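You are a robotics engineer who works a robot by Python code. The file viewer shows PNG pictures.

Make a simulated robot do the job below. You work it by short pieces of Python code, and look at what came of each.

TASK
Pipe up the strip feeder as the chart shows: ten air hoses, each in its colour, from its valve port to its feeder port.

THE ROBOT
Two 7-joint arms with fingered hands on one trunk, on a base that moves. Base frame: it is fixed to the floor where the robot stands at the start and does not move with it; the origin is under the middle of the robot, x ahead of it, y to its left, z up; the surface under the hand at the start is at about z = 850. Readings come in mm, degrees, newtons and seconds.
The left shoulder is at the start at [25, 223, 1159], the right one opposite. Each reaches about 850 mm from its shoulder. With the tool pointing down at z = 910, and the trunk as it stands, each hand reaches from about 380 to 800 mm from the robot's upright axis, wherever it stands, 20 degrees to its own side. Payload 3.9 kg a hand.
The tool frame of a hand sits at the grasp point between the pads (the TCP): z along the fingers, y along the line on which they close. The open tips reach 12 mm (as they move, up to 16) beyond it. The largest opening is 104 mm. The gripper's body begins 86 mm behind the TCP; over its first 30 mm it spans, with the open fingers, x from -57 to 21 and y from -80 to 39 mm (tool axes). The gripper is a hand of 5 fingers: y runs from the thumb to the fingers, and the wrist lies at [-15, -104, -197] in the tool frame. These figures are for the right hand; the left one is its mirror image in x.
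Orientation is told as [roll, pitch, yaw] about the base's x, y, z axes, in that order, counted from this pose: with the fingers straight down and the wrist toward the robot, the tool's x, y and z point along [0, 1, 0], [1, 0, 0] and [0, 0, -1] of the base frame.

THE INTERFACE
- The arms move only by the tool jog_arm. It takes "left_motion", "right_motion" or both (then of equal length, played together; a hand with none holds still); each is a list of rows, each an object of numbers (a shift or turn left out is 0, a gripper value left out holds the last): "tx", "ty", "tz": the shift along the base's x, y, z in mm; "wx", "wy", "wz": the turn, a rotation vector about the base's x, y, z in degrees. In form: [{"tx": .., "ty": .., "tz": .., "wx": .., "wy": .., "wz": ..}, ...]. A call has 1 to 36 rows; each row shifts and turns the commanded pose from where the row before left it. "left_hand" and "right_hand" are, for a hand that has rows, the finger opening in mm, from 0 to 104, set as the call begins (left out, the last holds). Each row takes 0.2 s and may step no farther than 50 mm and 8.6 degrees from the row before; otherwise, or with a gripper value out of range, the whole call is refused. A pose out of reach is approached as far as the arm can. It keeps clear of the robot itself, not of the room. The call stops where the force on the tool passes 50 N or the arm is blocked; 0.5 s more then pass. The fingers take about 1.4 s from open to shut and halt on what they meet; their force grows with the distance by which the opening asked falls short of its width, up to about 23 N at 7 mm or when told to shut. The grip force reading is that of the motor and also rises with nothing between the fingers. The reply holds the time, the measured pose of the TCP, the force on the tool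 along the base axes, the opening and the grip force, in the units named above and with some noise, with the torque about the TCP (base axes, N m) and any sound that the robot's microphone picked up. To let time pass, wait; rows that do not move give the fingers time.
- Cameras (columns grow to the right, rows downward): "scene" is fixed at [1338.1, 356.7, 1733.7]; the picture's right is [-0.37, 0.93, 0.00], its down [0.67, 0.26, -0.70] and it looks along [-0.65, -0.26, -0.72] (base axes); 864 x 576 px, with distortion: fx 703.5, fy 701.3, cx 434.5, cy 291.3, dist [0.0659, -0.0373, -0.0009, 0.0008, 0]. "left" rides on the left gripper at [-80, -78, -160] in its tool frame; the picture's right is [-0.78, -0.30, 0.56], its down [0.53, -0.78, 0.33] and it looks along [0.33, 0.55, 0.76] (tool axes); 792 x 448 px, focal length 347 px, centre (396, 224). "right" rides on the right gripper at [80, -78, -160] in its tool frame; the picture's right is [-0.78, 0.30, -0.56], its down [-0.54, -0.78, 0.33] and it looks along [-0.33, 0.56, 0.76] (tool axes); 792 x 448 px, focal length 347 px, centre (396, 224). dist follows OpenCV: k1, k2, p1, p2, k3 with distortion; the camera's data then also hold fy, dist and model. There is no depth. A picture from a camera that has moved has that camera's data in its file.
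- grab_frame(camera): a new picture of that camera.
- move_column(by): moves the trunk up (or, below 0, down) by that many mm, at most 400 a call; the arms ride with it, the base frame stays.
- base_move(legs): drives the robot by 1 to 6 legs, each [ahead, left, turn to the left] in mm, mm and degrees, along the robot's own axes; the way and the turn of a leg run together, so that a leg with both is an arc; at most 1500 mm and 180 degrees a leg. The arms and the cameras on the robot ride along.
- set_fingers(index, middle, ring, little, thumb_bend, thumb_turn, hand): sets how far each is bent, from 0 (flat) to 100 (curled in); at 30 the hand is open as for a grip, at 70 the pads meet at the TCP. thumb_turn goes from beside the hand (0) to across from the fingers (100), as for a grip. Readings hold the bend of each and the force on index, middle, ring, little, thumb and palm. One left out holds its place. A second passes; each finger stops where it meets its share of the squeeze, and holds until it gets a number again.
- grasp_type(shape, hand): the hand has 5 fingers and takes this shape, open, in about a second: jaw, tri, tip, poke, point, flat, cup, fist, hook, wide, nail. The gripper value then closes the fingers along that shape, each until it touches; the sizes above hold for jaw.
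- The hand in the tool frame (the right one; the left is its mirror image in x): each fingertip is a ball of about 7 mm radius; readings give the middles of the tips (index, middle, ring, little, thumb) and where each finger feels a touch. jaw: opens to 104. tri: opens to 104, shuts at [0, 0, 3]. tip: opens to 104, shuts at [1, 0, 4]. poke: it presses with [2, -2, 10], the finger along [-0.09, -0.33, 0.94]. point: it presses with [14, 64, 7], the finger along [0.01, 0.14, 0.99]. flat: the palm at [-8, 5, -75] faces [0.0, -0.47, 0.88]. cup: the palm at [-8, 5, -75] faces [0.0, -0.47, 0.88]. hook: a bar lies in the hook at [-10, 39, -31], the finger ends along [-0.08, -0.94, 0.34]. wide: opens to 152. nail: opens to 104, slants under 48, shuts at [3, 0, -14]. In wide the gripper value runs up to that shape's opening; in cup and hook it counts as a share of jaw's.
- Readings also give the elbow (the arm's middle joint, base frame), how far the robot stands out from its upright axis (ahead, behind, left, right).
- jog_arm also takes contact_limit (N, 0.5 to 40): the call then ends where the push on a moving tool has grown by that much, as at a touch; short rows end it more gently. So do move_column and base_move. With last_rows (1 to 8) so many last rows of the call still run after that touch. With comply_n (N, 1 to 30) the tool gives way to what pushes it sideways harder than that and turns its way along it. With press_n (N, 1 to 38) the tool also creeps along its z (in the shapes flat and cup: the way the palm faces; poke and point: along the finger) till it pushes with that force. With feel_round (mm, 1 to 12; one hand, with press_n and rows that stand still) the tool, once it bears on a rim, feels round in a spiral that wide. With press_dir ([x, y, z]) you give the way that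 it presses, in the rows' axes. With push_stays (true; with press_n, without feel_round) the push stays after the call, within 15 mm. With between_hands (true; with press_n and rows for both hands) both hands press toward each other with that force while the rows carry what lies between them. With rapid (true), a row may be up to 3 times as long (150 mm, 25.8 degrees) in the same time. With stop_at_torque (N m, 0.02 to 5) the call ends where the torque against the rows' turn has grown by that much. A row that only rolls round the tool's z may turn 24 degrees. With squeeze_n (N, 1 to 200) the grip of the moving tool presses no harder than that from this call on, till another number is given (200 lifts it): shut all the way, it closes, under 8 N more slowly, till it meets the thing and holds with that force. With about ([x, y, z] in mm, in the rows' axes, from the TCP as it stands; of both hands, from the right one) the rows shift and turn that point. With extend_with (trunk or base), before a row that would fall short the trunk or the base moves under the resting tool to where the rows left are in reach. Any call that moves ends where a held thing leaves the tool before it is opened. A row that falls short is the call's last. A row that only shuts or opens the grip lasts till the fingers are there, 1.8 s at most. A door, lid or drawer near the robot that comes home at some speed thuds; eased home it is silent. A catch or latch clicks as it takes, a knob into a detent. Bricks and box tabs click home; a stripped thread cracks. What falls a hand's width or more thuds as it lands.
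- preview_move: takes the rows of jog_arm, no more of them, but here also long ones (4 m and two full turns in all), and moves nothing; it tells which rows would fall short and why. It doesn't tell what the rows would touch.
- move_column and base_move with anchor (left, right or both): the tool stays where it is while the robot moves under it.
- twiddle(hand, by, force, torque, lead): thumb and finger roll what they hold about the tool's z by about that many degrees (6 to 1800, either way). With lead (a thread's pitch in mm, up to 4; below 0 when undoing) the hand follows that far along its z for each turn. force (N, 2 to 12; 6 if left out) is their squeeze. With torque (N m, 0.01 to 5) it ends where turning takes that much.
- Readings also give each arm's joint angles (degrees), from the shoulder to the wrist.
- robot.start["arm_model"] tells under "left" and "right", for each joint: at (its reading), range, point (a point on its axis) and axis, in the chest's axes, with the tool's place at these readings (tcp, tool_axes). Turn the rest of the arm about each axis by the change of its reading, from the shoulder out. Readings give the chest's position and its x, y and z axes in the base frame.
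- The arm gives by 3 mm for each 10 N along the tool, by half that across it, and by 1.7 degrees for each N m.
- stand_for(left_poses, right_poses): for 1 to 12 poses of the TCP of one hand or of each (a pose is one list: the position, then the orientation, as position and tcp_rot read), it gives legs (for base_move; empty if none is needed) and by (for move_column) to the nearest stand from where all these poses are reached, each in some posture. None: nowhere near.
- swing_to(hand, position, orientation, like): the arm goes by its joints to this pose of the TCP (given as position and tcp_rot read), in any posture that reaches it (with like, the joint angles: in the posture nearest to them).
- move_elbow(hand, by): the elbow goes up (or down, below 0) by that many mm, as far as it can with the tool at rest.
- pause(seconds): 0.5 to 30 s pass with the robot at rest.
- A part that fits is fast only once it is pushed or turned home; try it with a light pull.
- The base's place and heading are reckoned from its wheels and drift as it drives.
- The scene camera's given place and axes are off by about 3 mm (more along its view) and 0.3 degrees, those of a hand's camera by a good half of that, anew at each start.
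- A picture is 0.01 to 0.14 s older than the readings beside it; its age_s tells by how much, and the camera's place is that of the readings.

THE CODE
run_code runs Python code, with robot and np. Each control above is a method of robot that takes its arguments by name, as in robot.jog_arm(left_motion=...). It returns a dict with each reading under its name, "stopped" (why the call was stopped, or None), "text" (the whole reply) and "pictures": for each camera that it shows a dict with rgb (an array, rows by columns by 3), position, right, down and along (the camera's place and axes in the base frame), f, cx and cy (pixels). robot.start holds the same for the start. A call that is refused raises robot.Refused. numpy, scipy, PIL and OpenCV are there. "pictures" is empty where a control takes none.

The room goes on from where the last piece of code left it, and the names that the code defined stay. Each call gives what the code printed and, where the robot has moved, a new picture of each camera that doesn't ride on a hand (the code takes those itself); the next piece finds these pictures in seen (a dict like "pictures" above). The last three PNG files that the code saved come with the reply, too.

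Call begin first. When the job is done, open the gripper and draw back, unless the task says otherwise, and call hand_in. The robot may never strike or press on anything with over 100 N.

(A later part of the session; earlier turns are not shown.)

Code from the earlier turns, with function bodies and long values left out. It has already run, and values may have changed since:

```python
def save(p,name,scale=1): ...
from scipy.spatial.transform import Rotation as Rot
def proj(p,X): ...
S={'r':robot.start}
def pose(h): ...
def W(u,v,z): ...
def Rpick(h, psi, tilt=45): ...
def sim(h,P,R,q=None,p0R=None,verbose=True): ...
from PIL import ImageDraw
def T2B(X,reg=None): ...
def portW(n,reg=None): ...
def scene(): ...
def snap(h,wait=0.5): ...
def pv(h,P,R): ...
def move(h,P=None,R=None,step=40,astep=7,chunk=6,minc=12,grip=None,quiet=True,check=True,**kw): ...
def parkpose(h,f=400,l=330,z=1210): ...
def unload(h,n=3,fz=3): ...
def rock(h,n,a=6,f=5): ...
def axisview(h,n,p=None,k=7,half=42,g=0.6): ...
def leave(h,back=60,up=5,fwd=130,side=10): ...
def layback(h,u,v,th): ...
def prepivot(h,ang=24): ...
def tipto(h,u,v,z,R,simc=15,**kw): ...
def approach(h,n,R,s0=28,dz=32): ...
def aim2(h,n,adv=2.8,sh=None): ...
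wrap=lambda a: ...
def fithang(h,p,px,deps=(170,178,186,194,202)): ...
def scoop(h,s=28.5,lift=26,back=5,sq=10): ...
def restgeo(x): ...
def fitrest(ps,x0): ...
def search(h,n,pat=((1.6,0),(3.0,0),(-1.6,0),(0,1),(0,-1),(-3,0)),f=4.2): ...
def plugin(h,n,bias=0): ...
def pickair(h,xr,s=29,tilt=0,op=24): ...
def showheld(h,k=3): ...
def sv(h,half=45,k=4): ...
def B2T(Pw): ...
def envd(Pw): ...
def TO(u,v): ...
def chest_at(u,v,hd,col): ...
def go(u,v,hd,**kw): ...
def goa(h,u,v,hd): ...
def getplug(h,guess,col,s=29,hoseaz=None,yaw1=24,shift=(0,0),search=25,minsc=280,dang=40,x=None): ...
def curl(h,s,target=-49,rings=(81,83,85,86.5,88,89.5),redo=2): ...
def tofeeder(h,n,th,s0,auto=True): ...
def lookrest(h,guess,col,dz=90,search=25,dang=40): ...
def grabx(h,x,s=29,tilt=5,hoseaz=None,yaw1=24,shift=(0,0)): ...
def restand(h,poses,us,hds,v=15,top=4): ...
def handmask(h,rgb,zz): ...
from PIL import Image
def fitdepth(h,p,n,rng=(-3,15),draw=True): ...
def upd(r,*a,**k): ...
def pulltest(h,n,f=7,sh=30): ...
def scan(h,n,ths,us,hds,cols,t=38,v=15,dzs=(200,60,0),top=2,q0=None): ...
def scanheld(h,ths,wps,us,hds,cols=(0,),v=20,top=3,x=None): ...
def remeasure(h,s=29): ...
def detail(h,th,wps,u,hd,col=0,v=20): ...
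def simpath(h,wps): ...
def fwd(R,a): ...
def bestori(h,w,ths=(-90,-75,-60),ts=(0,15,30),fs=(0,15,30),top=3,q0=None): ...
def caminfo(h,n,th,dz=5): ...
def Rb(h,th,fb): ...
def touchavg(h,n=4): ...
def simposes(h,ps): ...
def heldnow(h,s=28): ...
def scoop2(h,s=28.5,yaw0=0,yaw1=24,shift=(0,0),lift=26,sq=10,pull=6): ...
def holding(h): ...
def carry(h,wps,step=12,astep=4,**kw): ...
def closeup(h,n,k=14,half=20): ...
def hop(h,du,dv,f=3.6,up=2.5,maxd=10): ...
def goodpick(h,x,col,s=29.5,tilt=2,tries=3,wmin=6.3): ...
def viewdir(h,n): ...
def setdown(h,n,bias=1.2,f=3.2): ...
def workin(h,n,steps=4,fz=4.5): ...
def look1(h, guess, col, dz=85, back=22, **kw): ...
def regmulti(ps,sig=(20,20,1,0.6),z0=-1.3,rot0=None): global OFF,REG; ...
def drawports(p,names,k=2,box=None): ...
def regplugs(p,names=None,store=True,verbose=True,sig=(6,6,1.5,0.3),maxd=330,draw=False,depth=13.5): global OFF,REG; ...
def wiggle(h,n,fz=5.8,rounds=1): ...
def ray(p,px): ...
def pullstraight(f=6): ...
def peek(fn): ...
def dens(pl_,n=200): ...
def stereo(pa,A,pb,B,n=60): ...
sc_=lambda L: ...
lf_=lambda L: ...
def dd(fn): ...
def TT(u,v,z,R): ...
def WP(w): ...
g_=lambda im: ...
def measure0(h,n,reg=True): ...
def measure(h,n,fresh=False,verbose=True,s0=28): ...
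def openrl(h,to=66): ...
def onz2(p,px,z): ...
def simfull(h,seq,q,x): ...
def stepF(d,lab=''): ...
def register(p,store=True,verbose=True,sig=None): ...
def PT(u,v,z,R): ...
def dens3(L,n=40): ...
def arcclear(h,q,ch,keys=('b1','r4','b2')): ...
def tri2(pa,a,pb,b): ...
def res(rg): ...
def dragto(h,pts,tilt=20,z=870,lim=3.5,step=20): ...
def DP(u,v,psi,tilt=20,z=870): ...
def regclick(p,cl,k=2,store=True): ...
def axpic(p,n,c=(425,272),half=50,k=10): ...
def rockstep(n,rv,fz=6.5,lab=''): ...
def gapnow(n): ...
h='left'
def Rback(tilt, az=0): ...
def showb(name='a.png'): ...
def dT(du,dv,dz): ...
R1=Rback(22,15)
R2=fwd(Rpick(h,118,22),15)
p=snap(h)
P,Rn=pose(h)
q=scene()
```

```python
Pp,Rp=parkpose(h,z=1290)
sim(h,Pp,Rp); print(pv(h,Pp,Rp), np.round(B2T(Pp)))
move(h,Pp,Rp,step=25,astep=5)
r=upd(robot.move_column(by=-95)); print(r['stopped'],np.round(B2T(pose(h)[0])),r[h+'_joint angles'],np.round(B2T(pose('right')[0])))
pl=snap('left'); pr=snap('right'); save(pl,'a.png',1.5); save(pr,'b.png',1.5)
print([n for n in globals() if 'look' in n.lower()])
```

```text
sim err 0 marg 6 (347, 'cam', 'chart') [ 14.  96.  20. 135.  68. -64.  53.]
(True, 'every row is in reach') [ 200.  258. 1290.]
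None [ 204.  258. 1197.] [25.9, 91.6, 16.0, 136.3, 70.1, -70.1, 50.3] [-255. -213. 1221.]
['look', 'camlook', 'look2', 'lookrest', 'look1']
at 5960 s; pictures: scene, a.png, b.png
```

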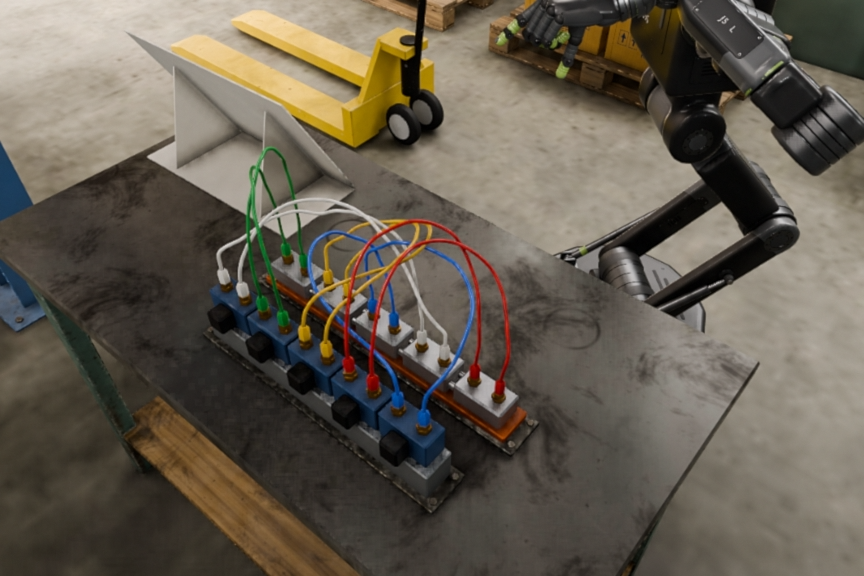

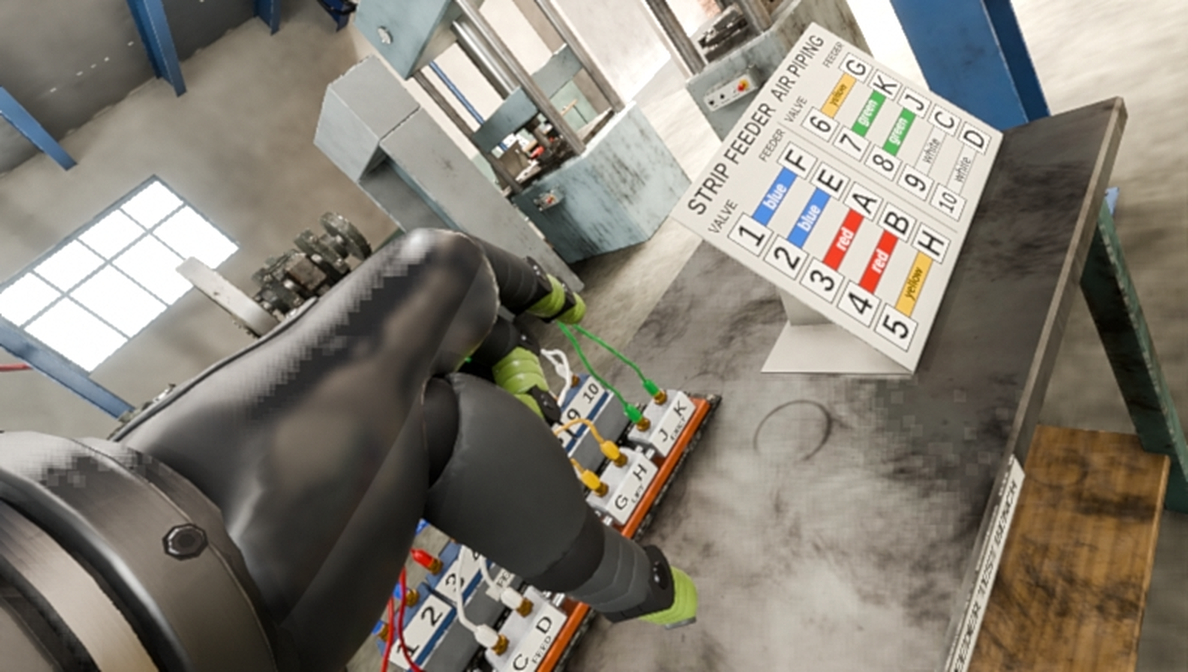

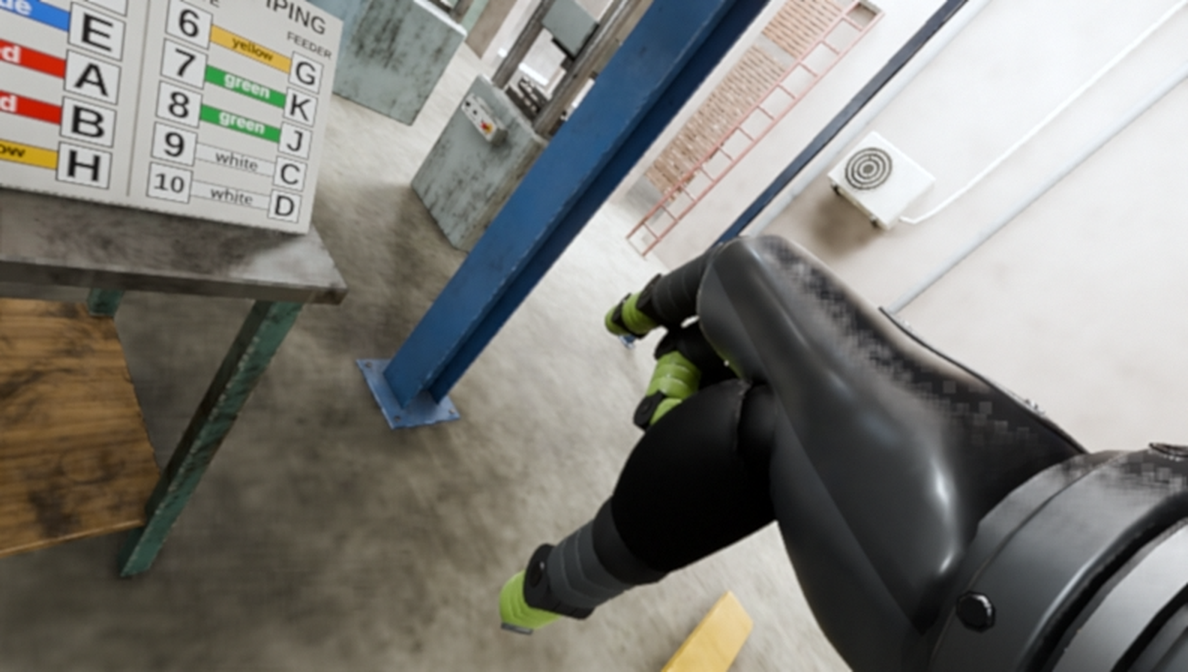

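```python
def aimcam(h,C,Tg,px,p=None):
    p=p or snap(h); P,R=pose(h); c_t=R.T@(p['position']-P)
    d=ray(p,px); d=d/np.linalg.norm(d); w=T2B(Tg)-T2B(C); w/=np.linalg.norm(w)
    ax=np.cross(d,w); a=np.arcsin(np.linalg.norm(ax)); Rn=Rot.from_rotvec(ax/np.linalg.norm(ax)*a).as_matrix()@R
    return T2B(C)-Rn@c_t,Rn
print(np.round(B2T(pl['position'])))
Pn,Rn=aimcam(h,[200,300,1220],[230,700,1030],(600,215),pl)
print(np.round(B2T(Pn))); sim(h,Pn,Rn); ok,t=pv(h,Pn,Rn); print(ok,t)
if ok and B2T(Pn)[1]<470:
    move(h,Pn,Rn,step=20,astep=5,contact_limit=8)
    p=snap(h); pF1=p
    Image.fromarray(p['rgb']).crop((380,0,792,448)).resize((1442,1568),Image.LANCZOS).save('a.png')
```

```text
[ 252.   99. 1295.]
[ 293.  469. 1205.]
sim err 0 marg 10 (314, 'elbow', 'table') [ -8. 118.  14. 115.  32. -75.  69.]
True every row is in reach
at 5974 s; pictures: scene, a.png
```

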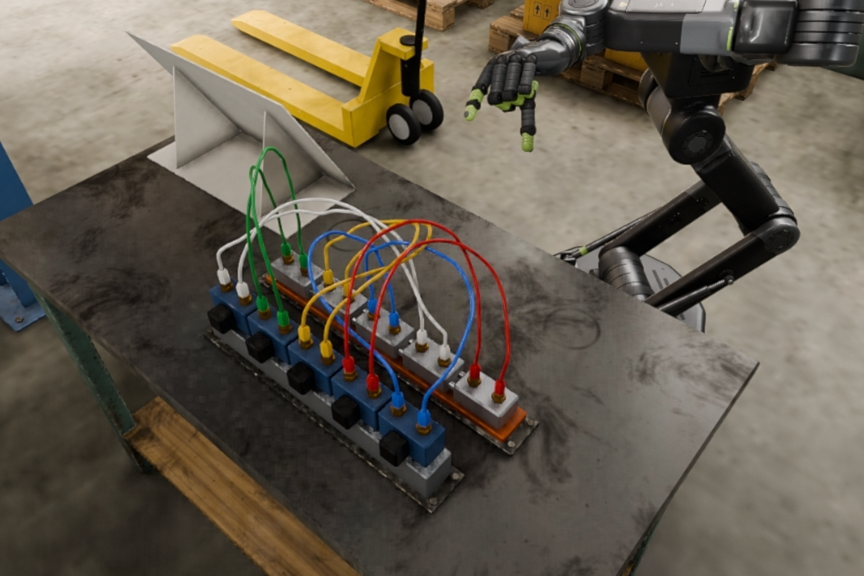

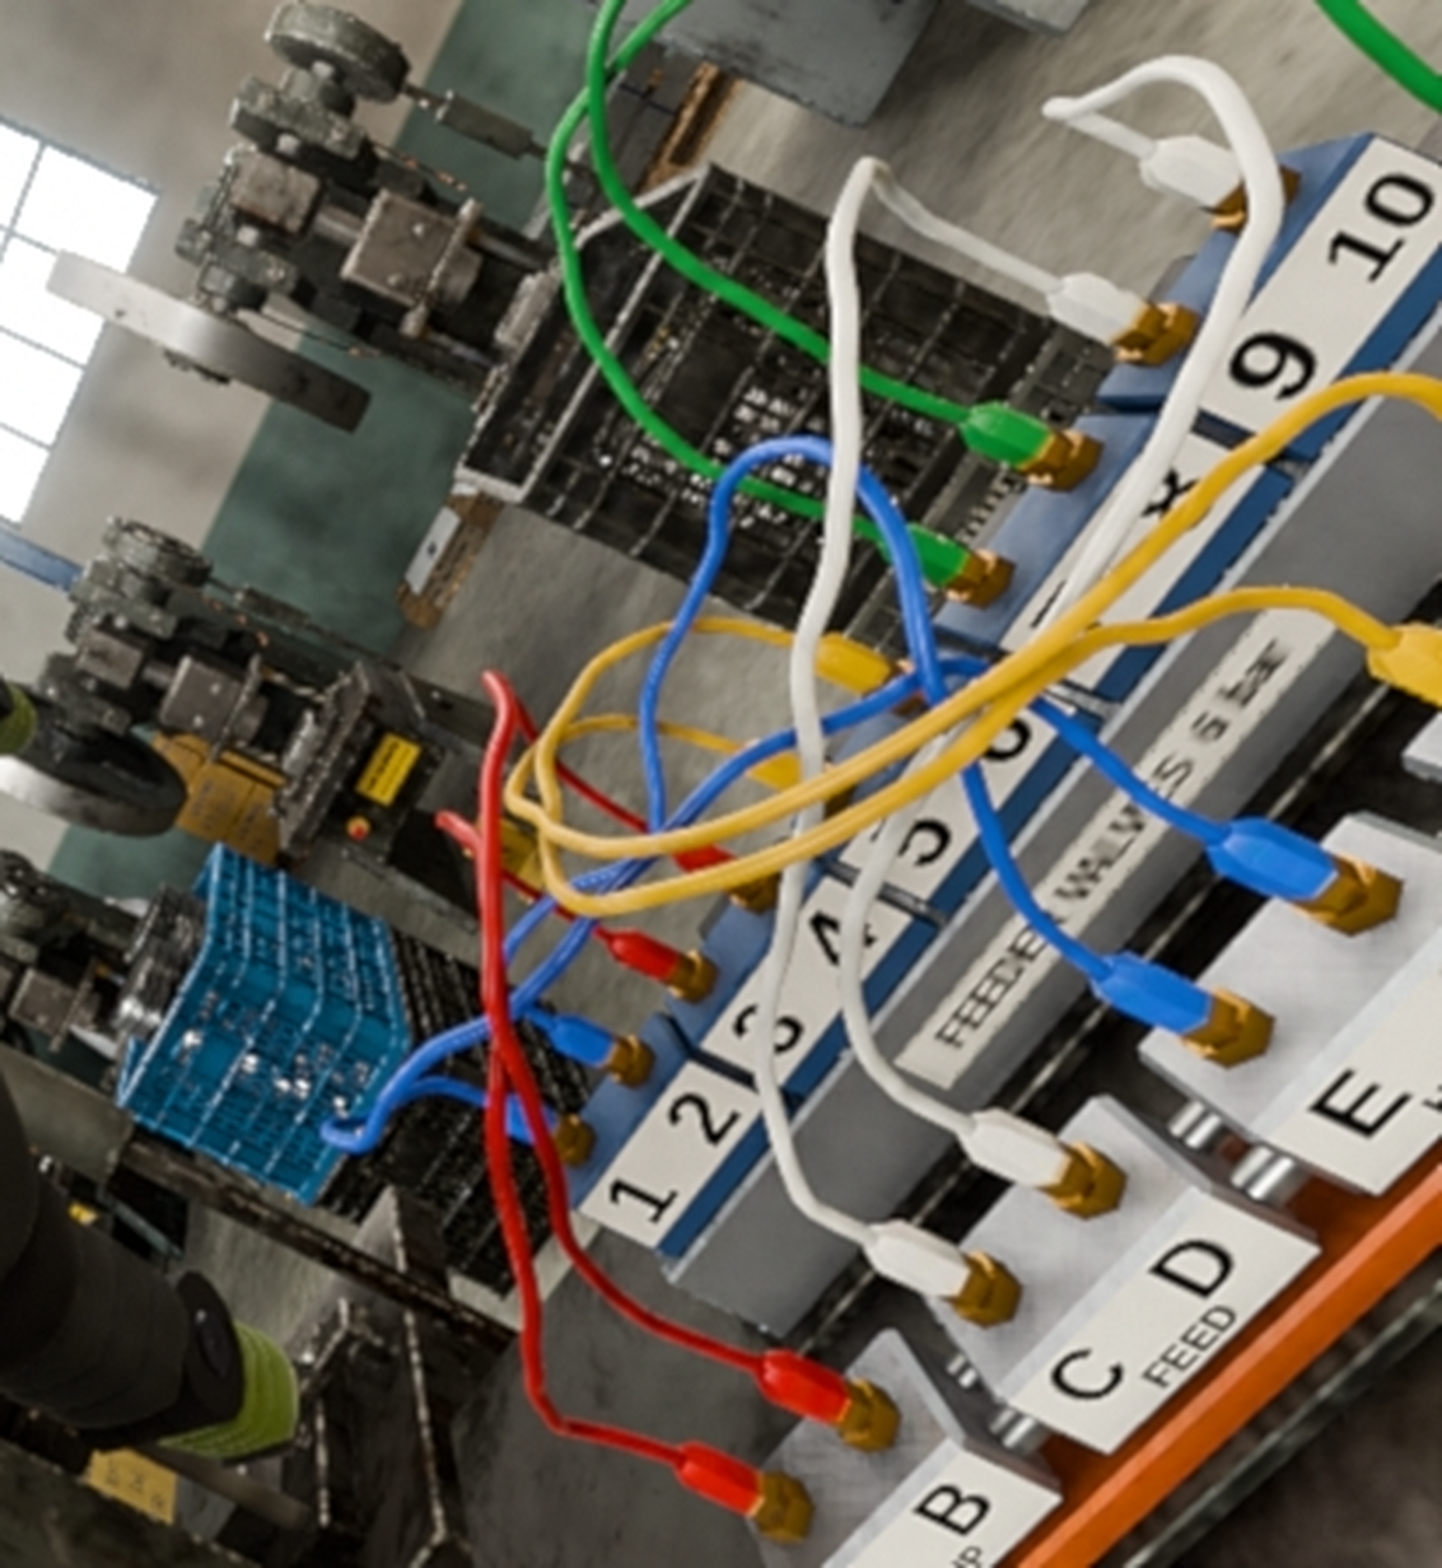

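```python
Pn,Rn=aimcam(h,[200,280,1240],[60,700,1070],(590,200),pF1)
print(np.round(B2T(Pn))); sim(h,Pn,Rn); ok,t=pv(h,Pn,Rn); print(ok,t)
if ok and B2T(Pn)[1]<490:
    move(h,Pn,Rn,step=20,astep=5,contact_limit=8)
    p=snap(h); pF2=p
    Image.fromarray(p['rgb']).crop((380,0,792,448)).resize((1442,1568),Image.LANCZOS).save('a.png')
```

```text
[ 233.  469. 1220.]
sim err 0 marg 29 (351, 'cam', 'table') [ -6. 112.  18. 113.  29. -57.  66.]
True every row is in reach
at 5980 s; pictures: scene, a.png
```

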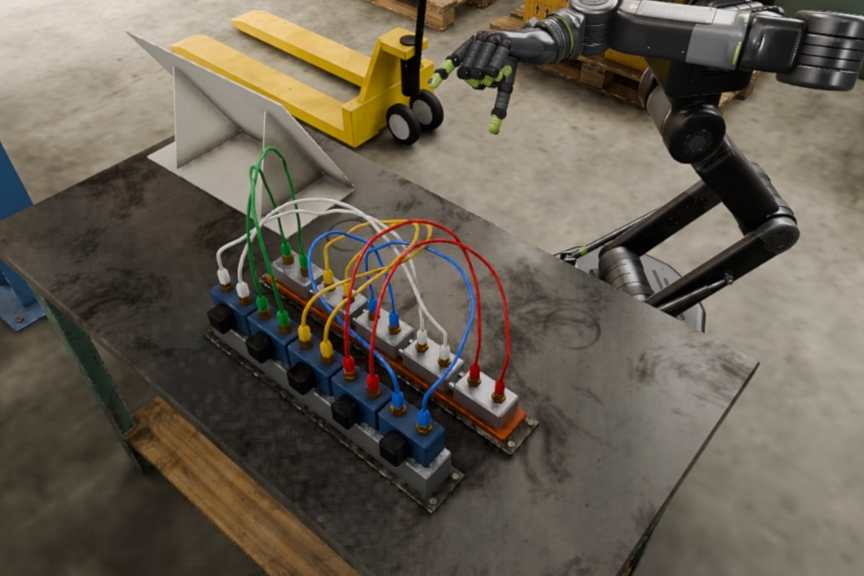

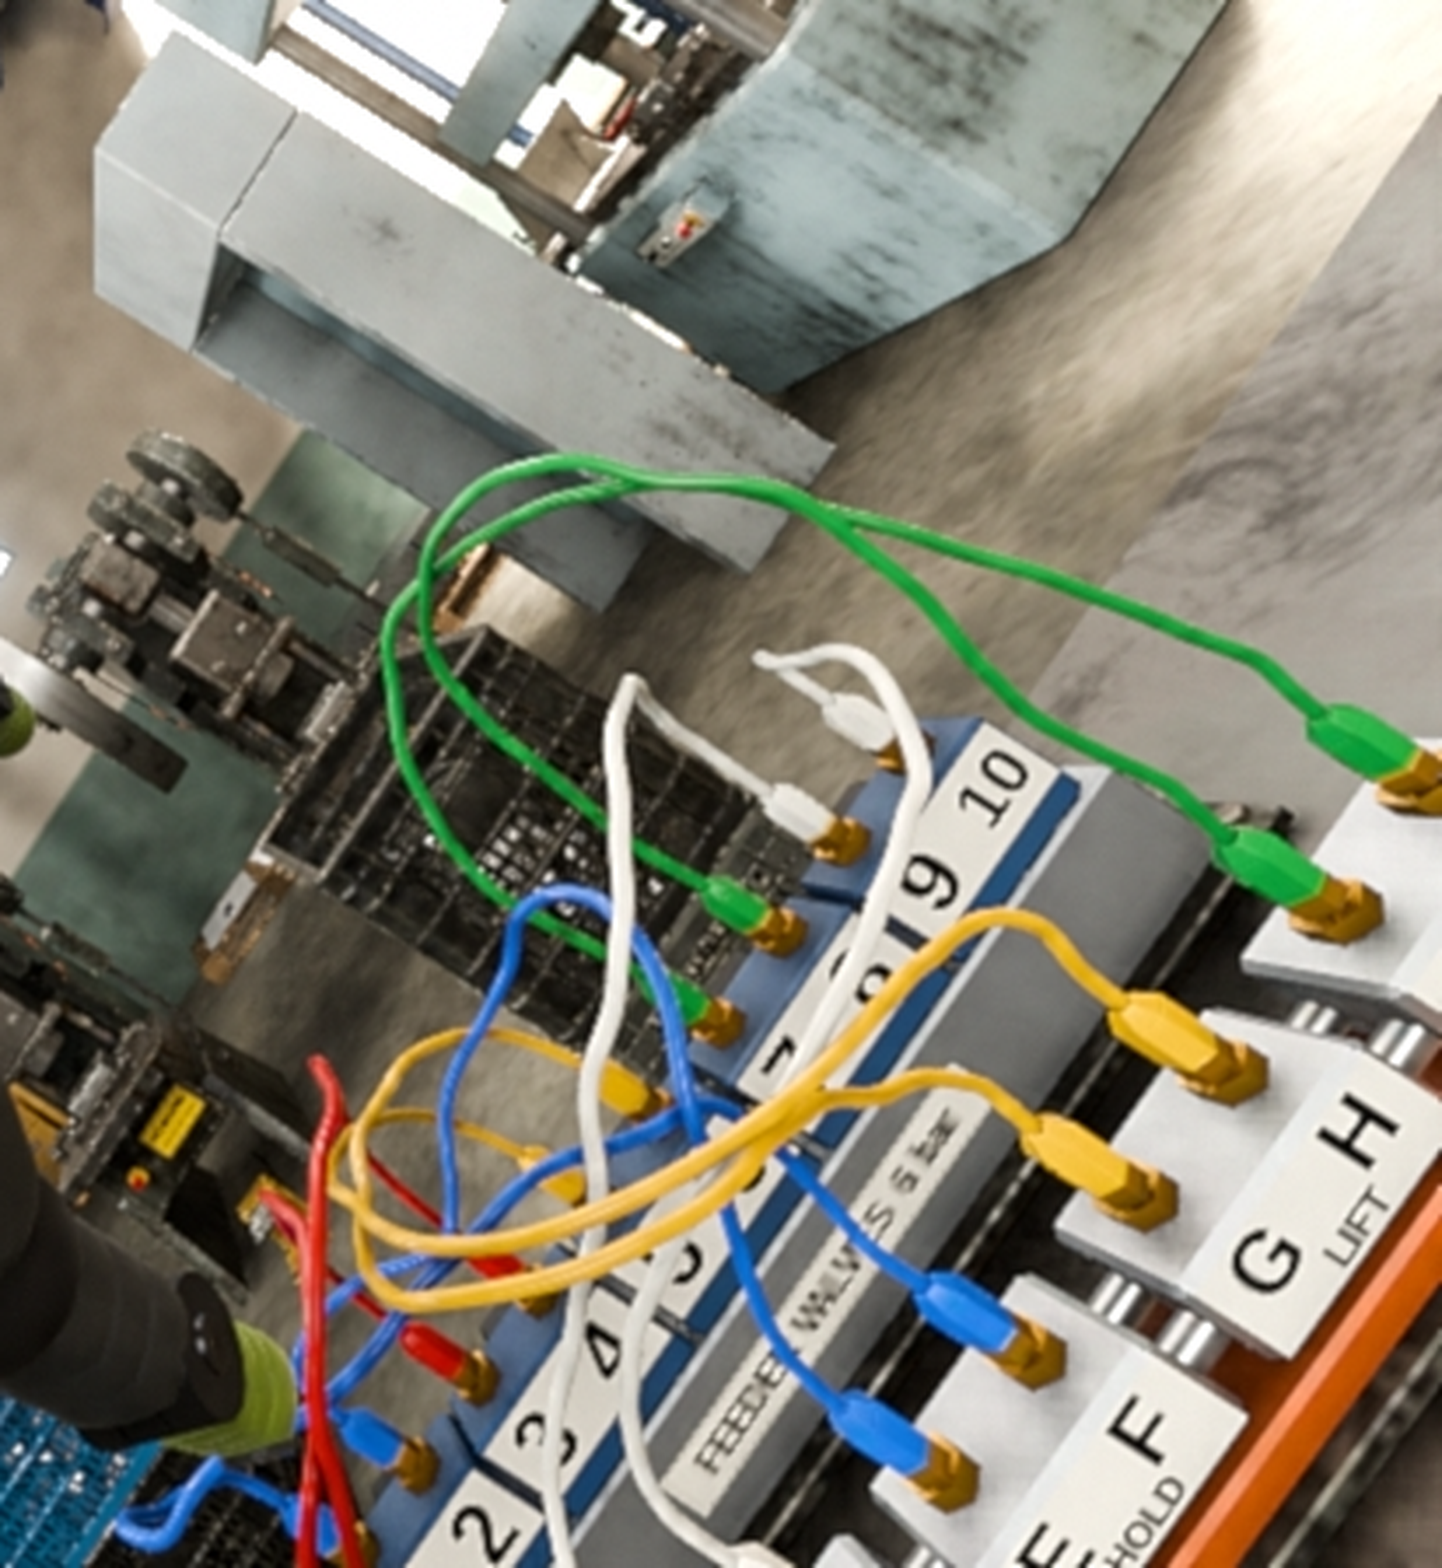

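```python
Pn,Rn=aimcam(h,[70,330,1380],[110,690,1080],(580,210),pF2)
print(np.round(B2T(Pn))); sim(h,Pn,Rn); ok,t=pv(h,Pn,Rn); print(ok,t)
if ok and (B2T(Pn)[1]<490 or B2T(Pn)[2]>1300):
    move(h,Pn,Rn,step=20,astep=5,contact_limit=8)
    p=snap(h); pF3=p
    Image.fromarray(p['rgb']).crop((380,0,792,448)).resize((1442,1568),Image.LANCZOS).save('a.png')
```

```text
[ 162.  489. 1317.]
sim err 0 marg 2 (316, 'cam', 'chart') [-29. 145.  39.  69.  74. -71.  40.]
True every row is in reach
at 5989 s; pictures: scene, a.png
```

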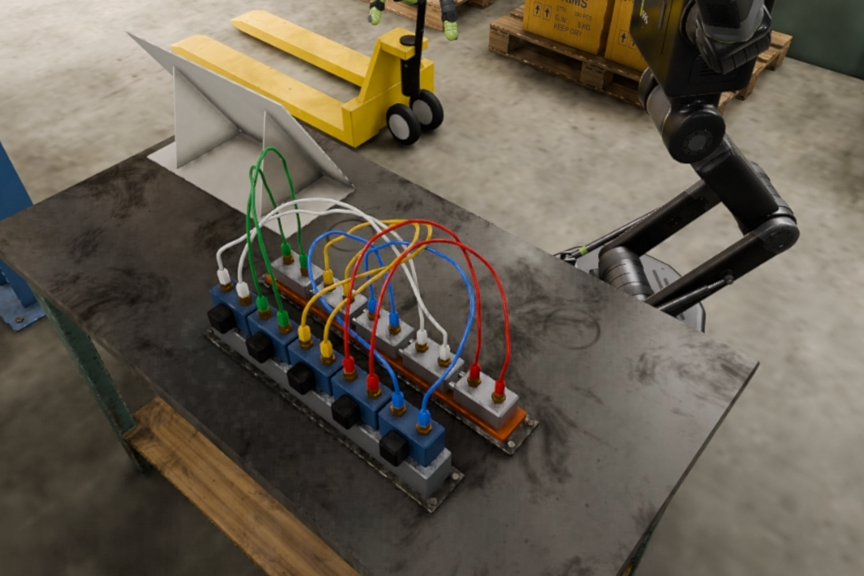

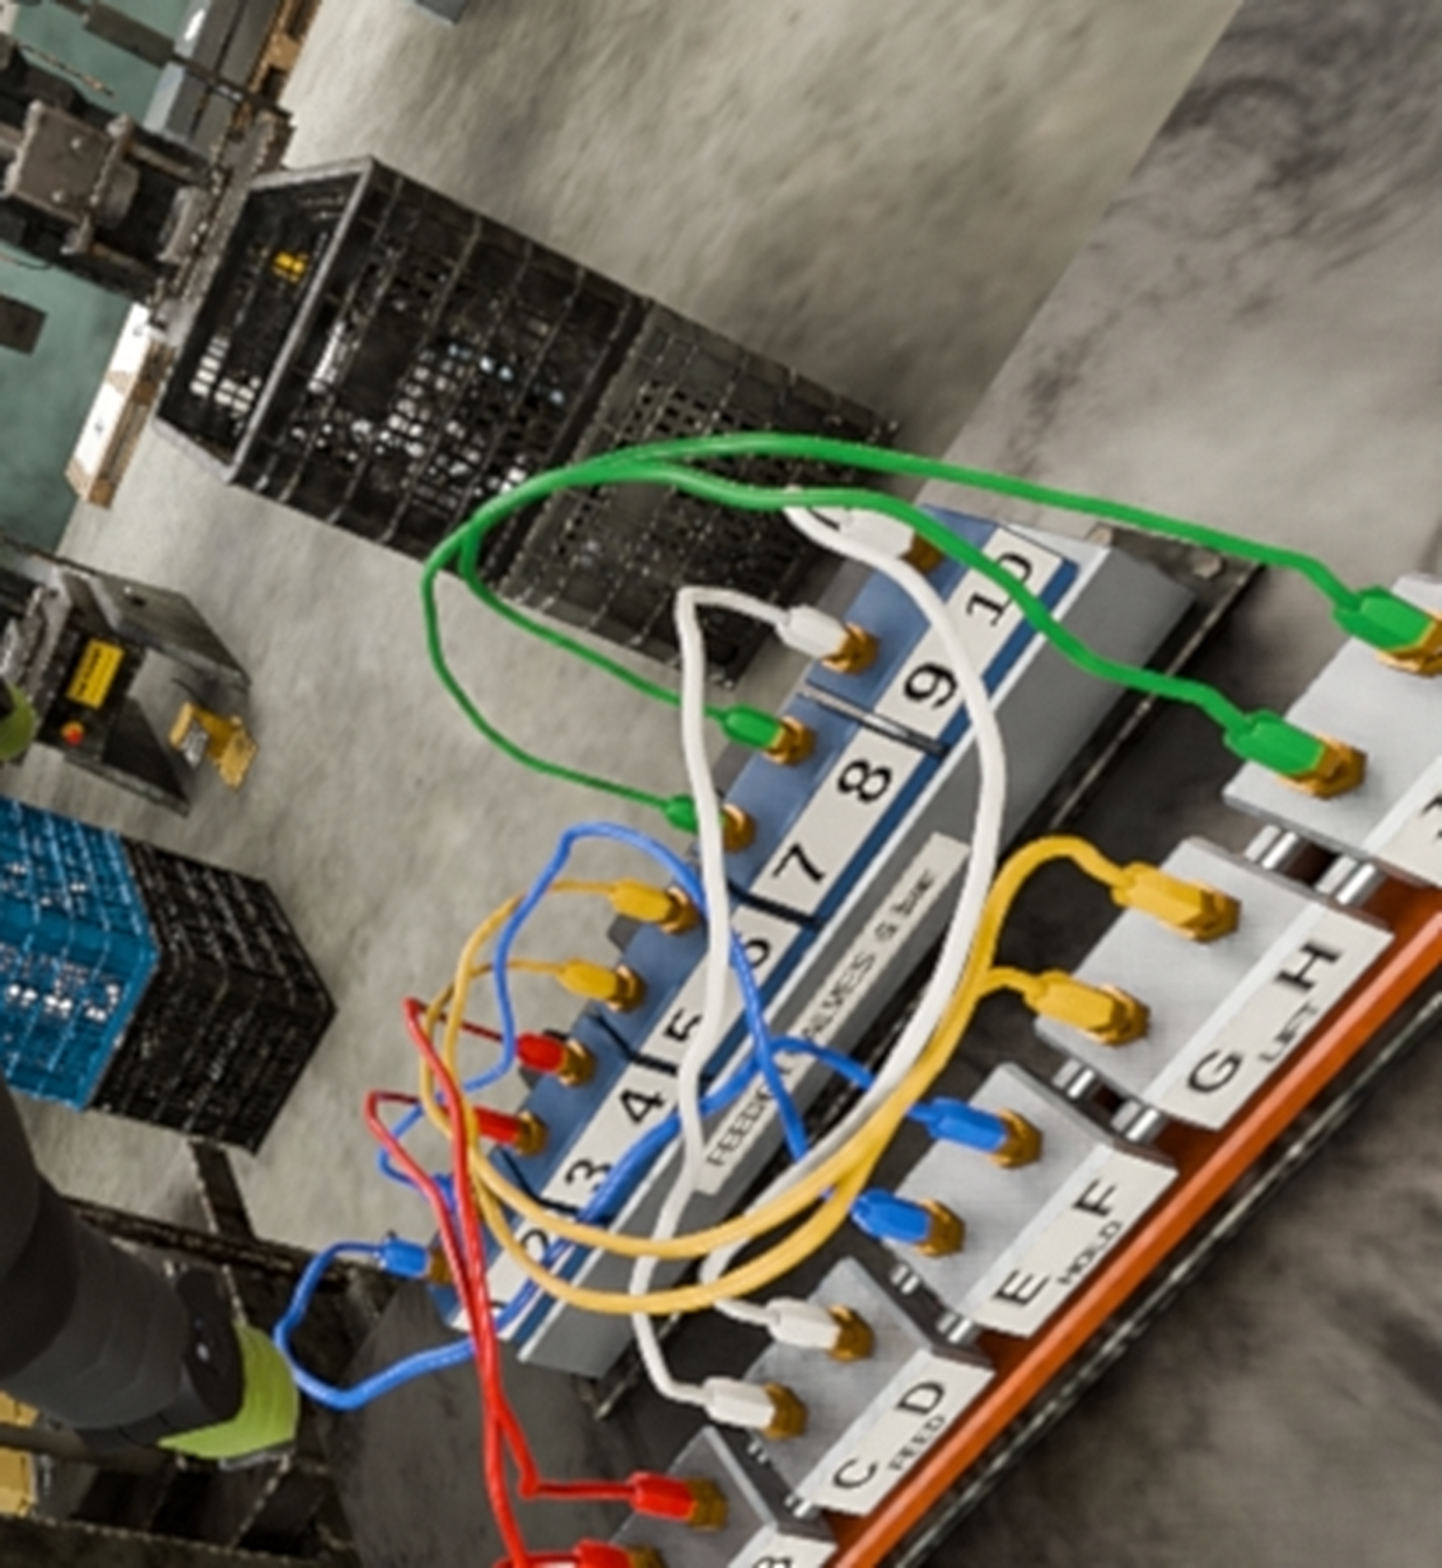

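```python
k=3.5
f=lambda L:np.array(L)/k+[380,0]
G8_2=f([(705,885),(600,820),(480,725),(430,650),(428,560),(480,485),(560,460),(640,480),(780,490),(850,535),(930,610),(1020,710),(1150,780),(1225,845)])
G8_3=f([(725,715),(620,670),(500,610),(465,560),(485,515),(560,480),(650,470),(730,493),(860,500),(950,550),(1080,660),(1200,690),(1235,730)])
G7_2=f([(660,990),(540,920),(440,840),(390,720),(395,610),(480,530),(620,487),(760,488),(860,520),(1050,585),(1250,660),(1315,715)])
G7_3=f([(670,805),(530,765),(450,690),(428,590),(460,535),(560,475),(700,445),(850,450),(1100,510),(1300,560),(1345,605)])
Y5_2=f([(530,1160),(470,1130),(400,1113),(345,1135),(335,1190),(380,1230),(480,1248),(600,1215),(750,1135),(850,1040),(950,940),(1000,915),(1060,950),(1120,1005)])
Y5_3=f([(565,972),(490,970),(440,1020),(428,1090),(470,1160),(560,1225),(660,1250),(780,1205),(890,1115),(970,980),(1010,875),(1060,845),(1120,880)])
Y6_2=f([(600,1075),(520,1040),(450,1035),(385,1080),(355,1160),(362,1260),(410,1305),(540,1285),(680,1215),(800,1120),(870,1095),(950,1078),(1000,1100),(1035,1135)])
Y6_3=f([(610,893),(540,888),(480,935),(450,1030),(465,1150),(520,1260),(620,1305),(740,1290),(840,1200),(920,1080),(975,990),(1000,978),(1030,992)])
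regplugs(pF3,maxd=800,store=False)
q=scene(); im=Image.fromarray(q['rgb']).crop((190,130,560,470)).resize((1480,1360),Image.LANCZOS); d=ImageDraw.Draw(im)
for nm,A,B,c in (('8J',G8_2,G8_3,(255,0,255)),('7K',G7_2,G7_3,(0,255,255)),('5H',Y5_2,Y5_3,(255,0,255)),('6G',Y6_2,Y6_3,(0,255,255))):
    X,e=stereo(pF2,A,pF3,B,n=40); T=np.array([B2T(x) for x in X])
    print(nm,'err',np.round([e.mean(),e.max()],1),'len',round(np.linalg.norm(np.diff(X,axis=0),axis=1).sum()),np.round(T[0]),np.round(T[-1]))
    X=X+(portW(nm[0])+[0,0,30]-X[0]+portW(nm[1])+[0,0,30]-X[-1])/2
    for u_ in (proj(q,X)+.5-[190,130])*4: d.ellipse([u_[0]-4,u_[1]-4,u_[0]+4,u_[1]+4],fill=c)
im.save('a.png')
```

```text
regplugs [-67.5 -34.3   3.7  -5.7] {'1': 125, '10': 92, '2': 98, '3': 115, '4': 100, '5': 116, '6': 112, '7': 135, '8': 105, '9': 106, 'B': 155, 'C': 150, 'D': 91, 'E': 154, 'F': 100, 'G': 141, 'H': 102, 'J': 142, 'K': 106} {}
8J err [0.6 3.6] len 518 [ 105.  780. 1003.] [ 38. 647. 946.]
7K err [0.9 3.7] len 535 [151. 795. 988.] [ -5. 643. 950.]
5H err [0.7 2.1] len 505 [239. 783. 998.] [ 95. 647. 945.]
6G err [1.  5.7] len 520 [196. 789. 993.] [141. 648. 944.]
at 5991 s; pictures: a.png
```

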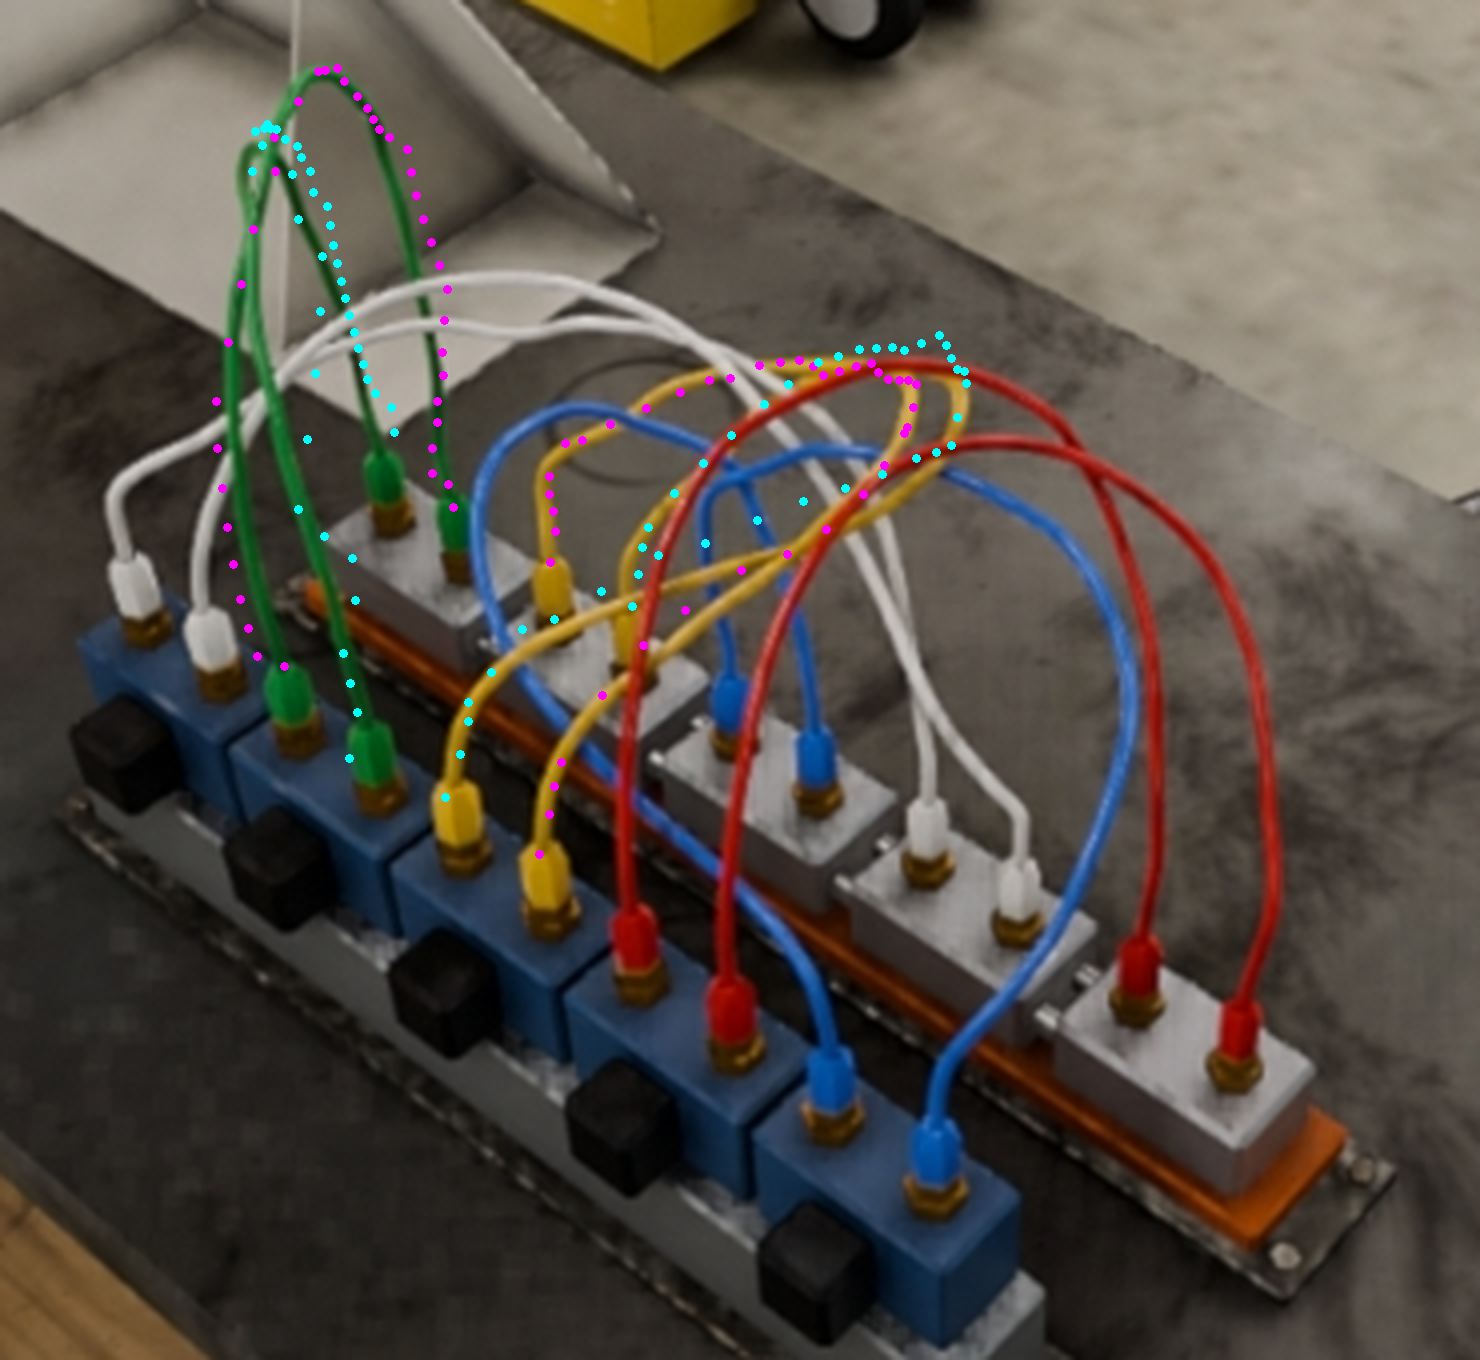

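```python
Pp,Rp=parkpose(h); sim(h,Pp,Rp)
move(h,Pp,Rp,step=25,astep=5,contact_limit=10)
r=upd(robot.pause(seconds=8))
print({k:r[k] for k in r if any(s in k for s in ('gripper_width','mean force','sound'))},np.round(B2T(pose('left')[0])),np.round(B2T(pose('right')[0])))
q=scene(); Image.fromarray(q['rgb']).crop((190,130,560,470)).resize((1480,1360),Image.LANCZOS).save('a.png')
```

```text
sim err 0 marg 10 (296, 'elbow', 'table') [ -1.  93.  45. 134.  72. -71.  50.]
{'left_mean force': [0.0, -0.04, -0.03], 'left_gripper_width': 90.7, 'right_mean force': [0.03, 0.07, 0.04], 'right_gripper_width': 95.0} [ 200.  257. 1211.] [-257. -212. 1220.]
at 6014 s; pictures: scene, a.png
```

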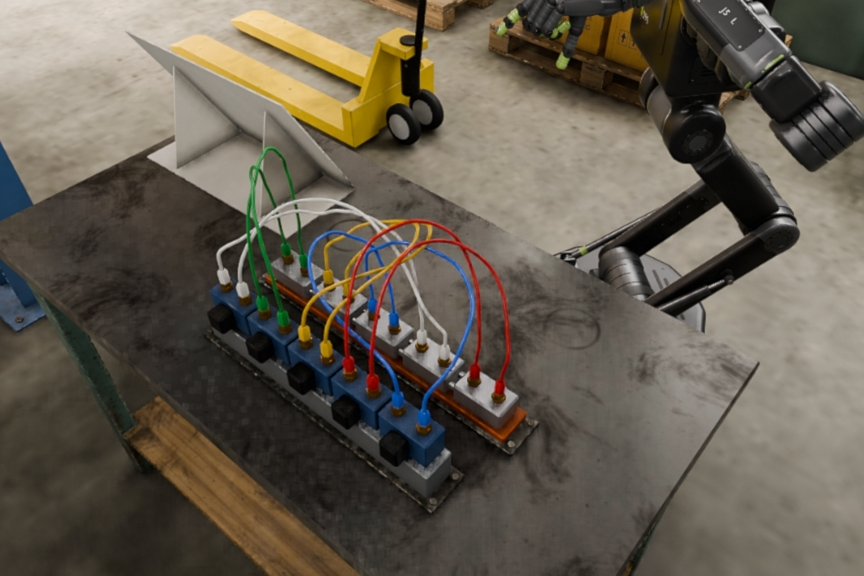

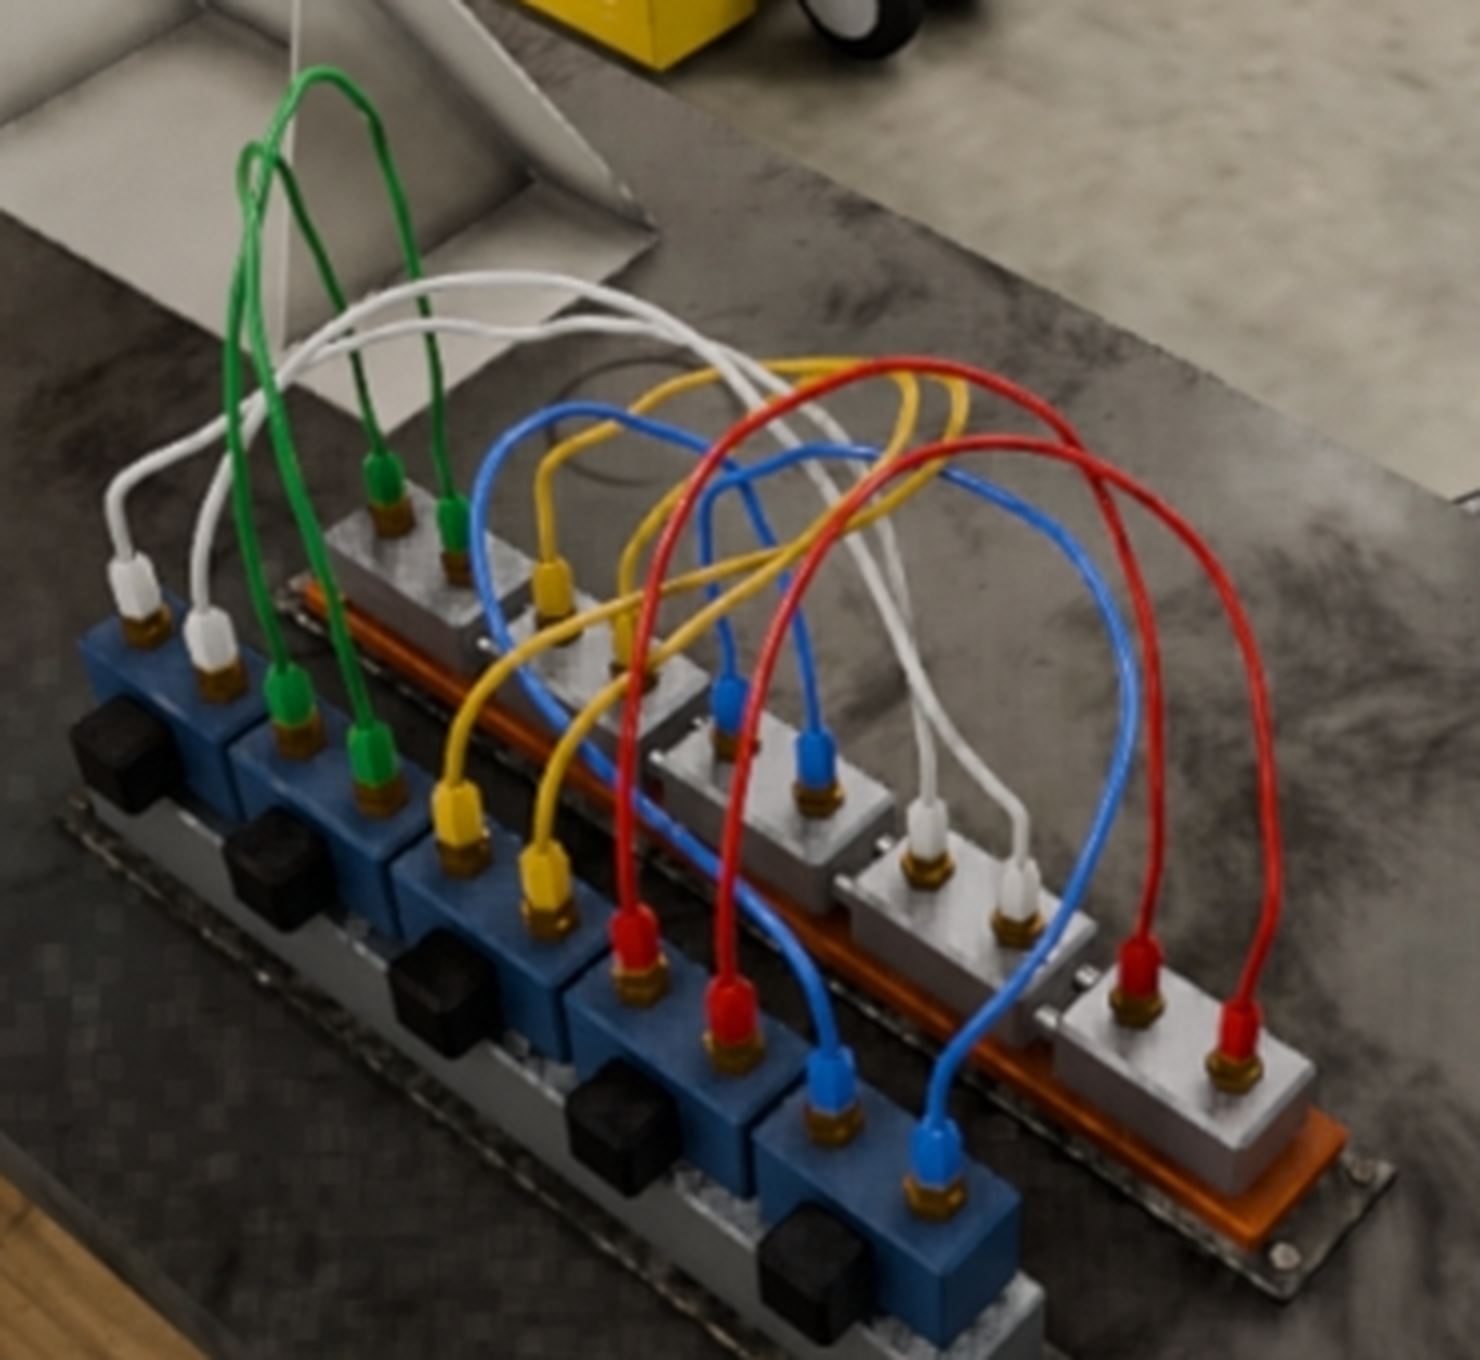

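Request:
hand_in()

```text
Handed in.
```

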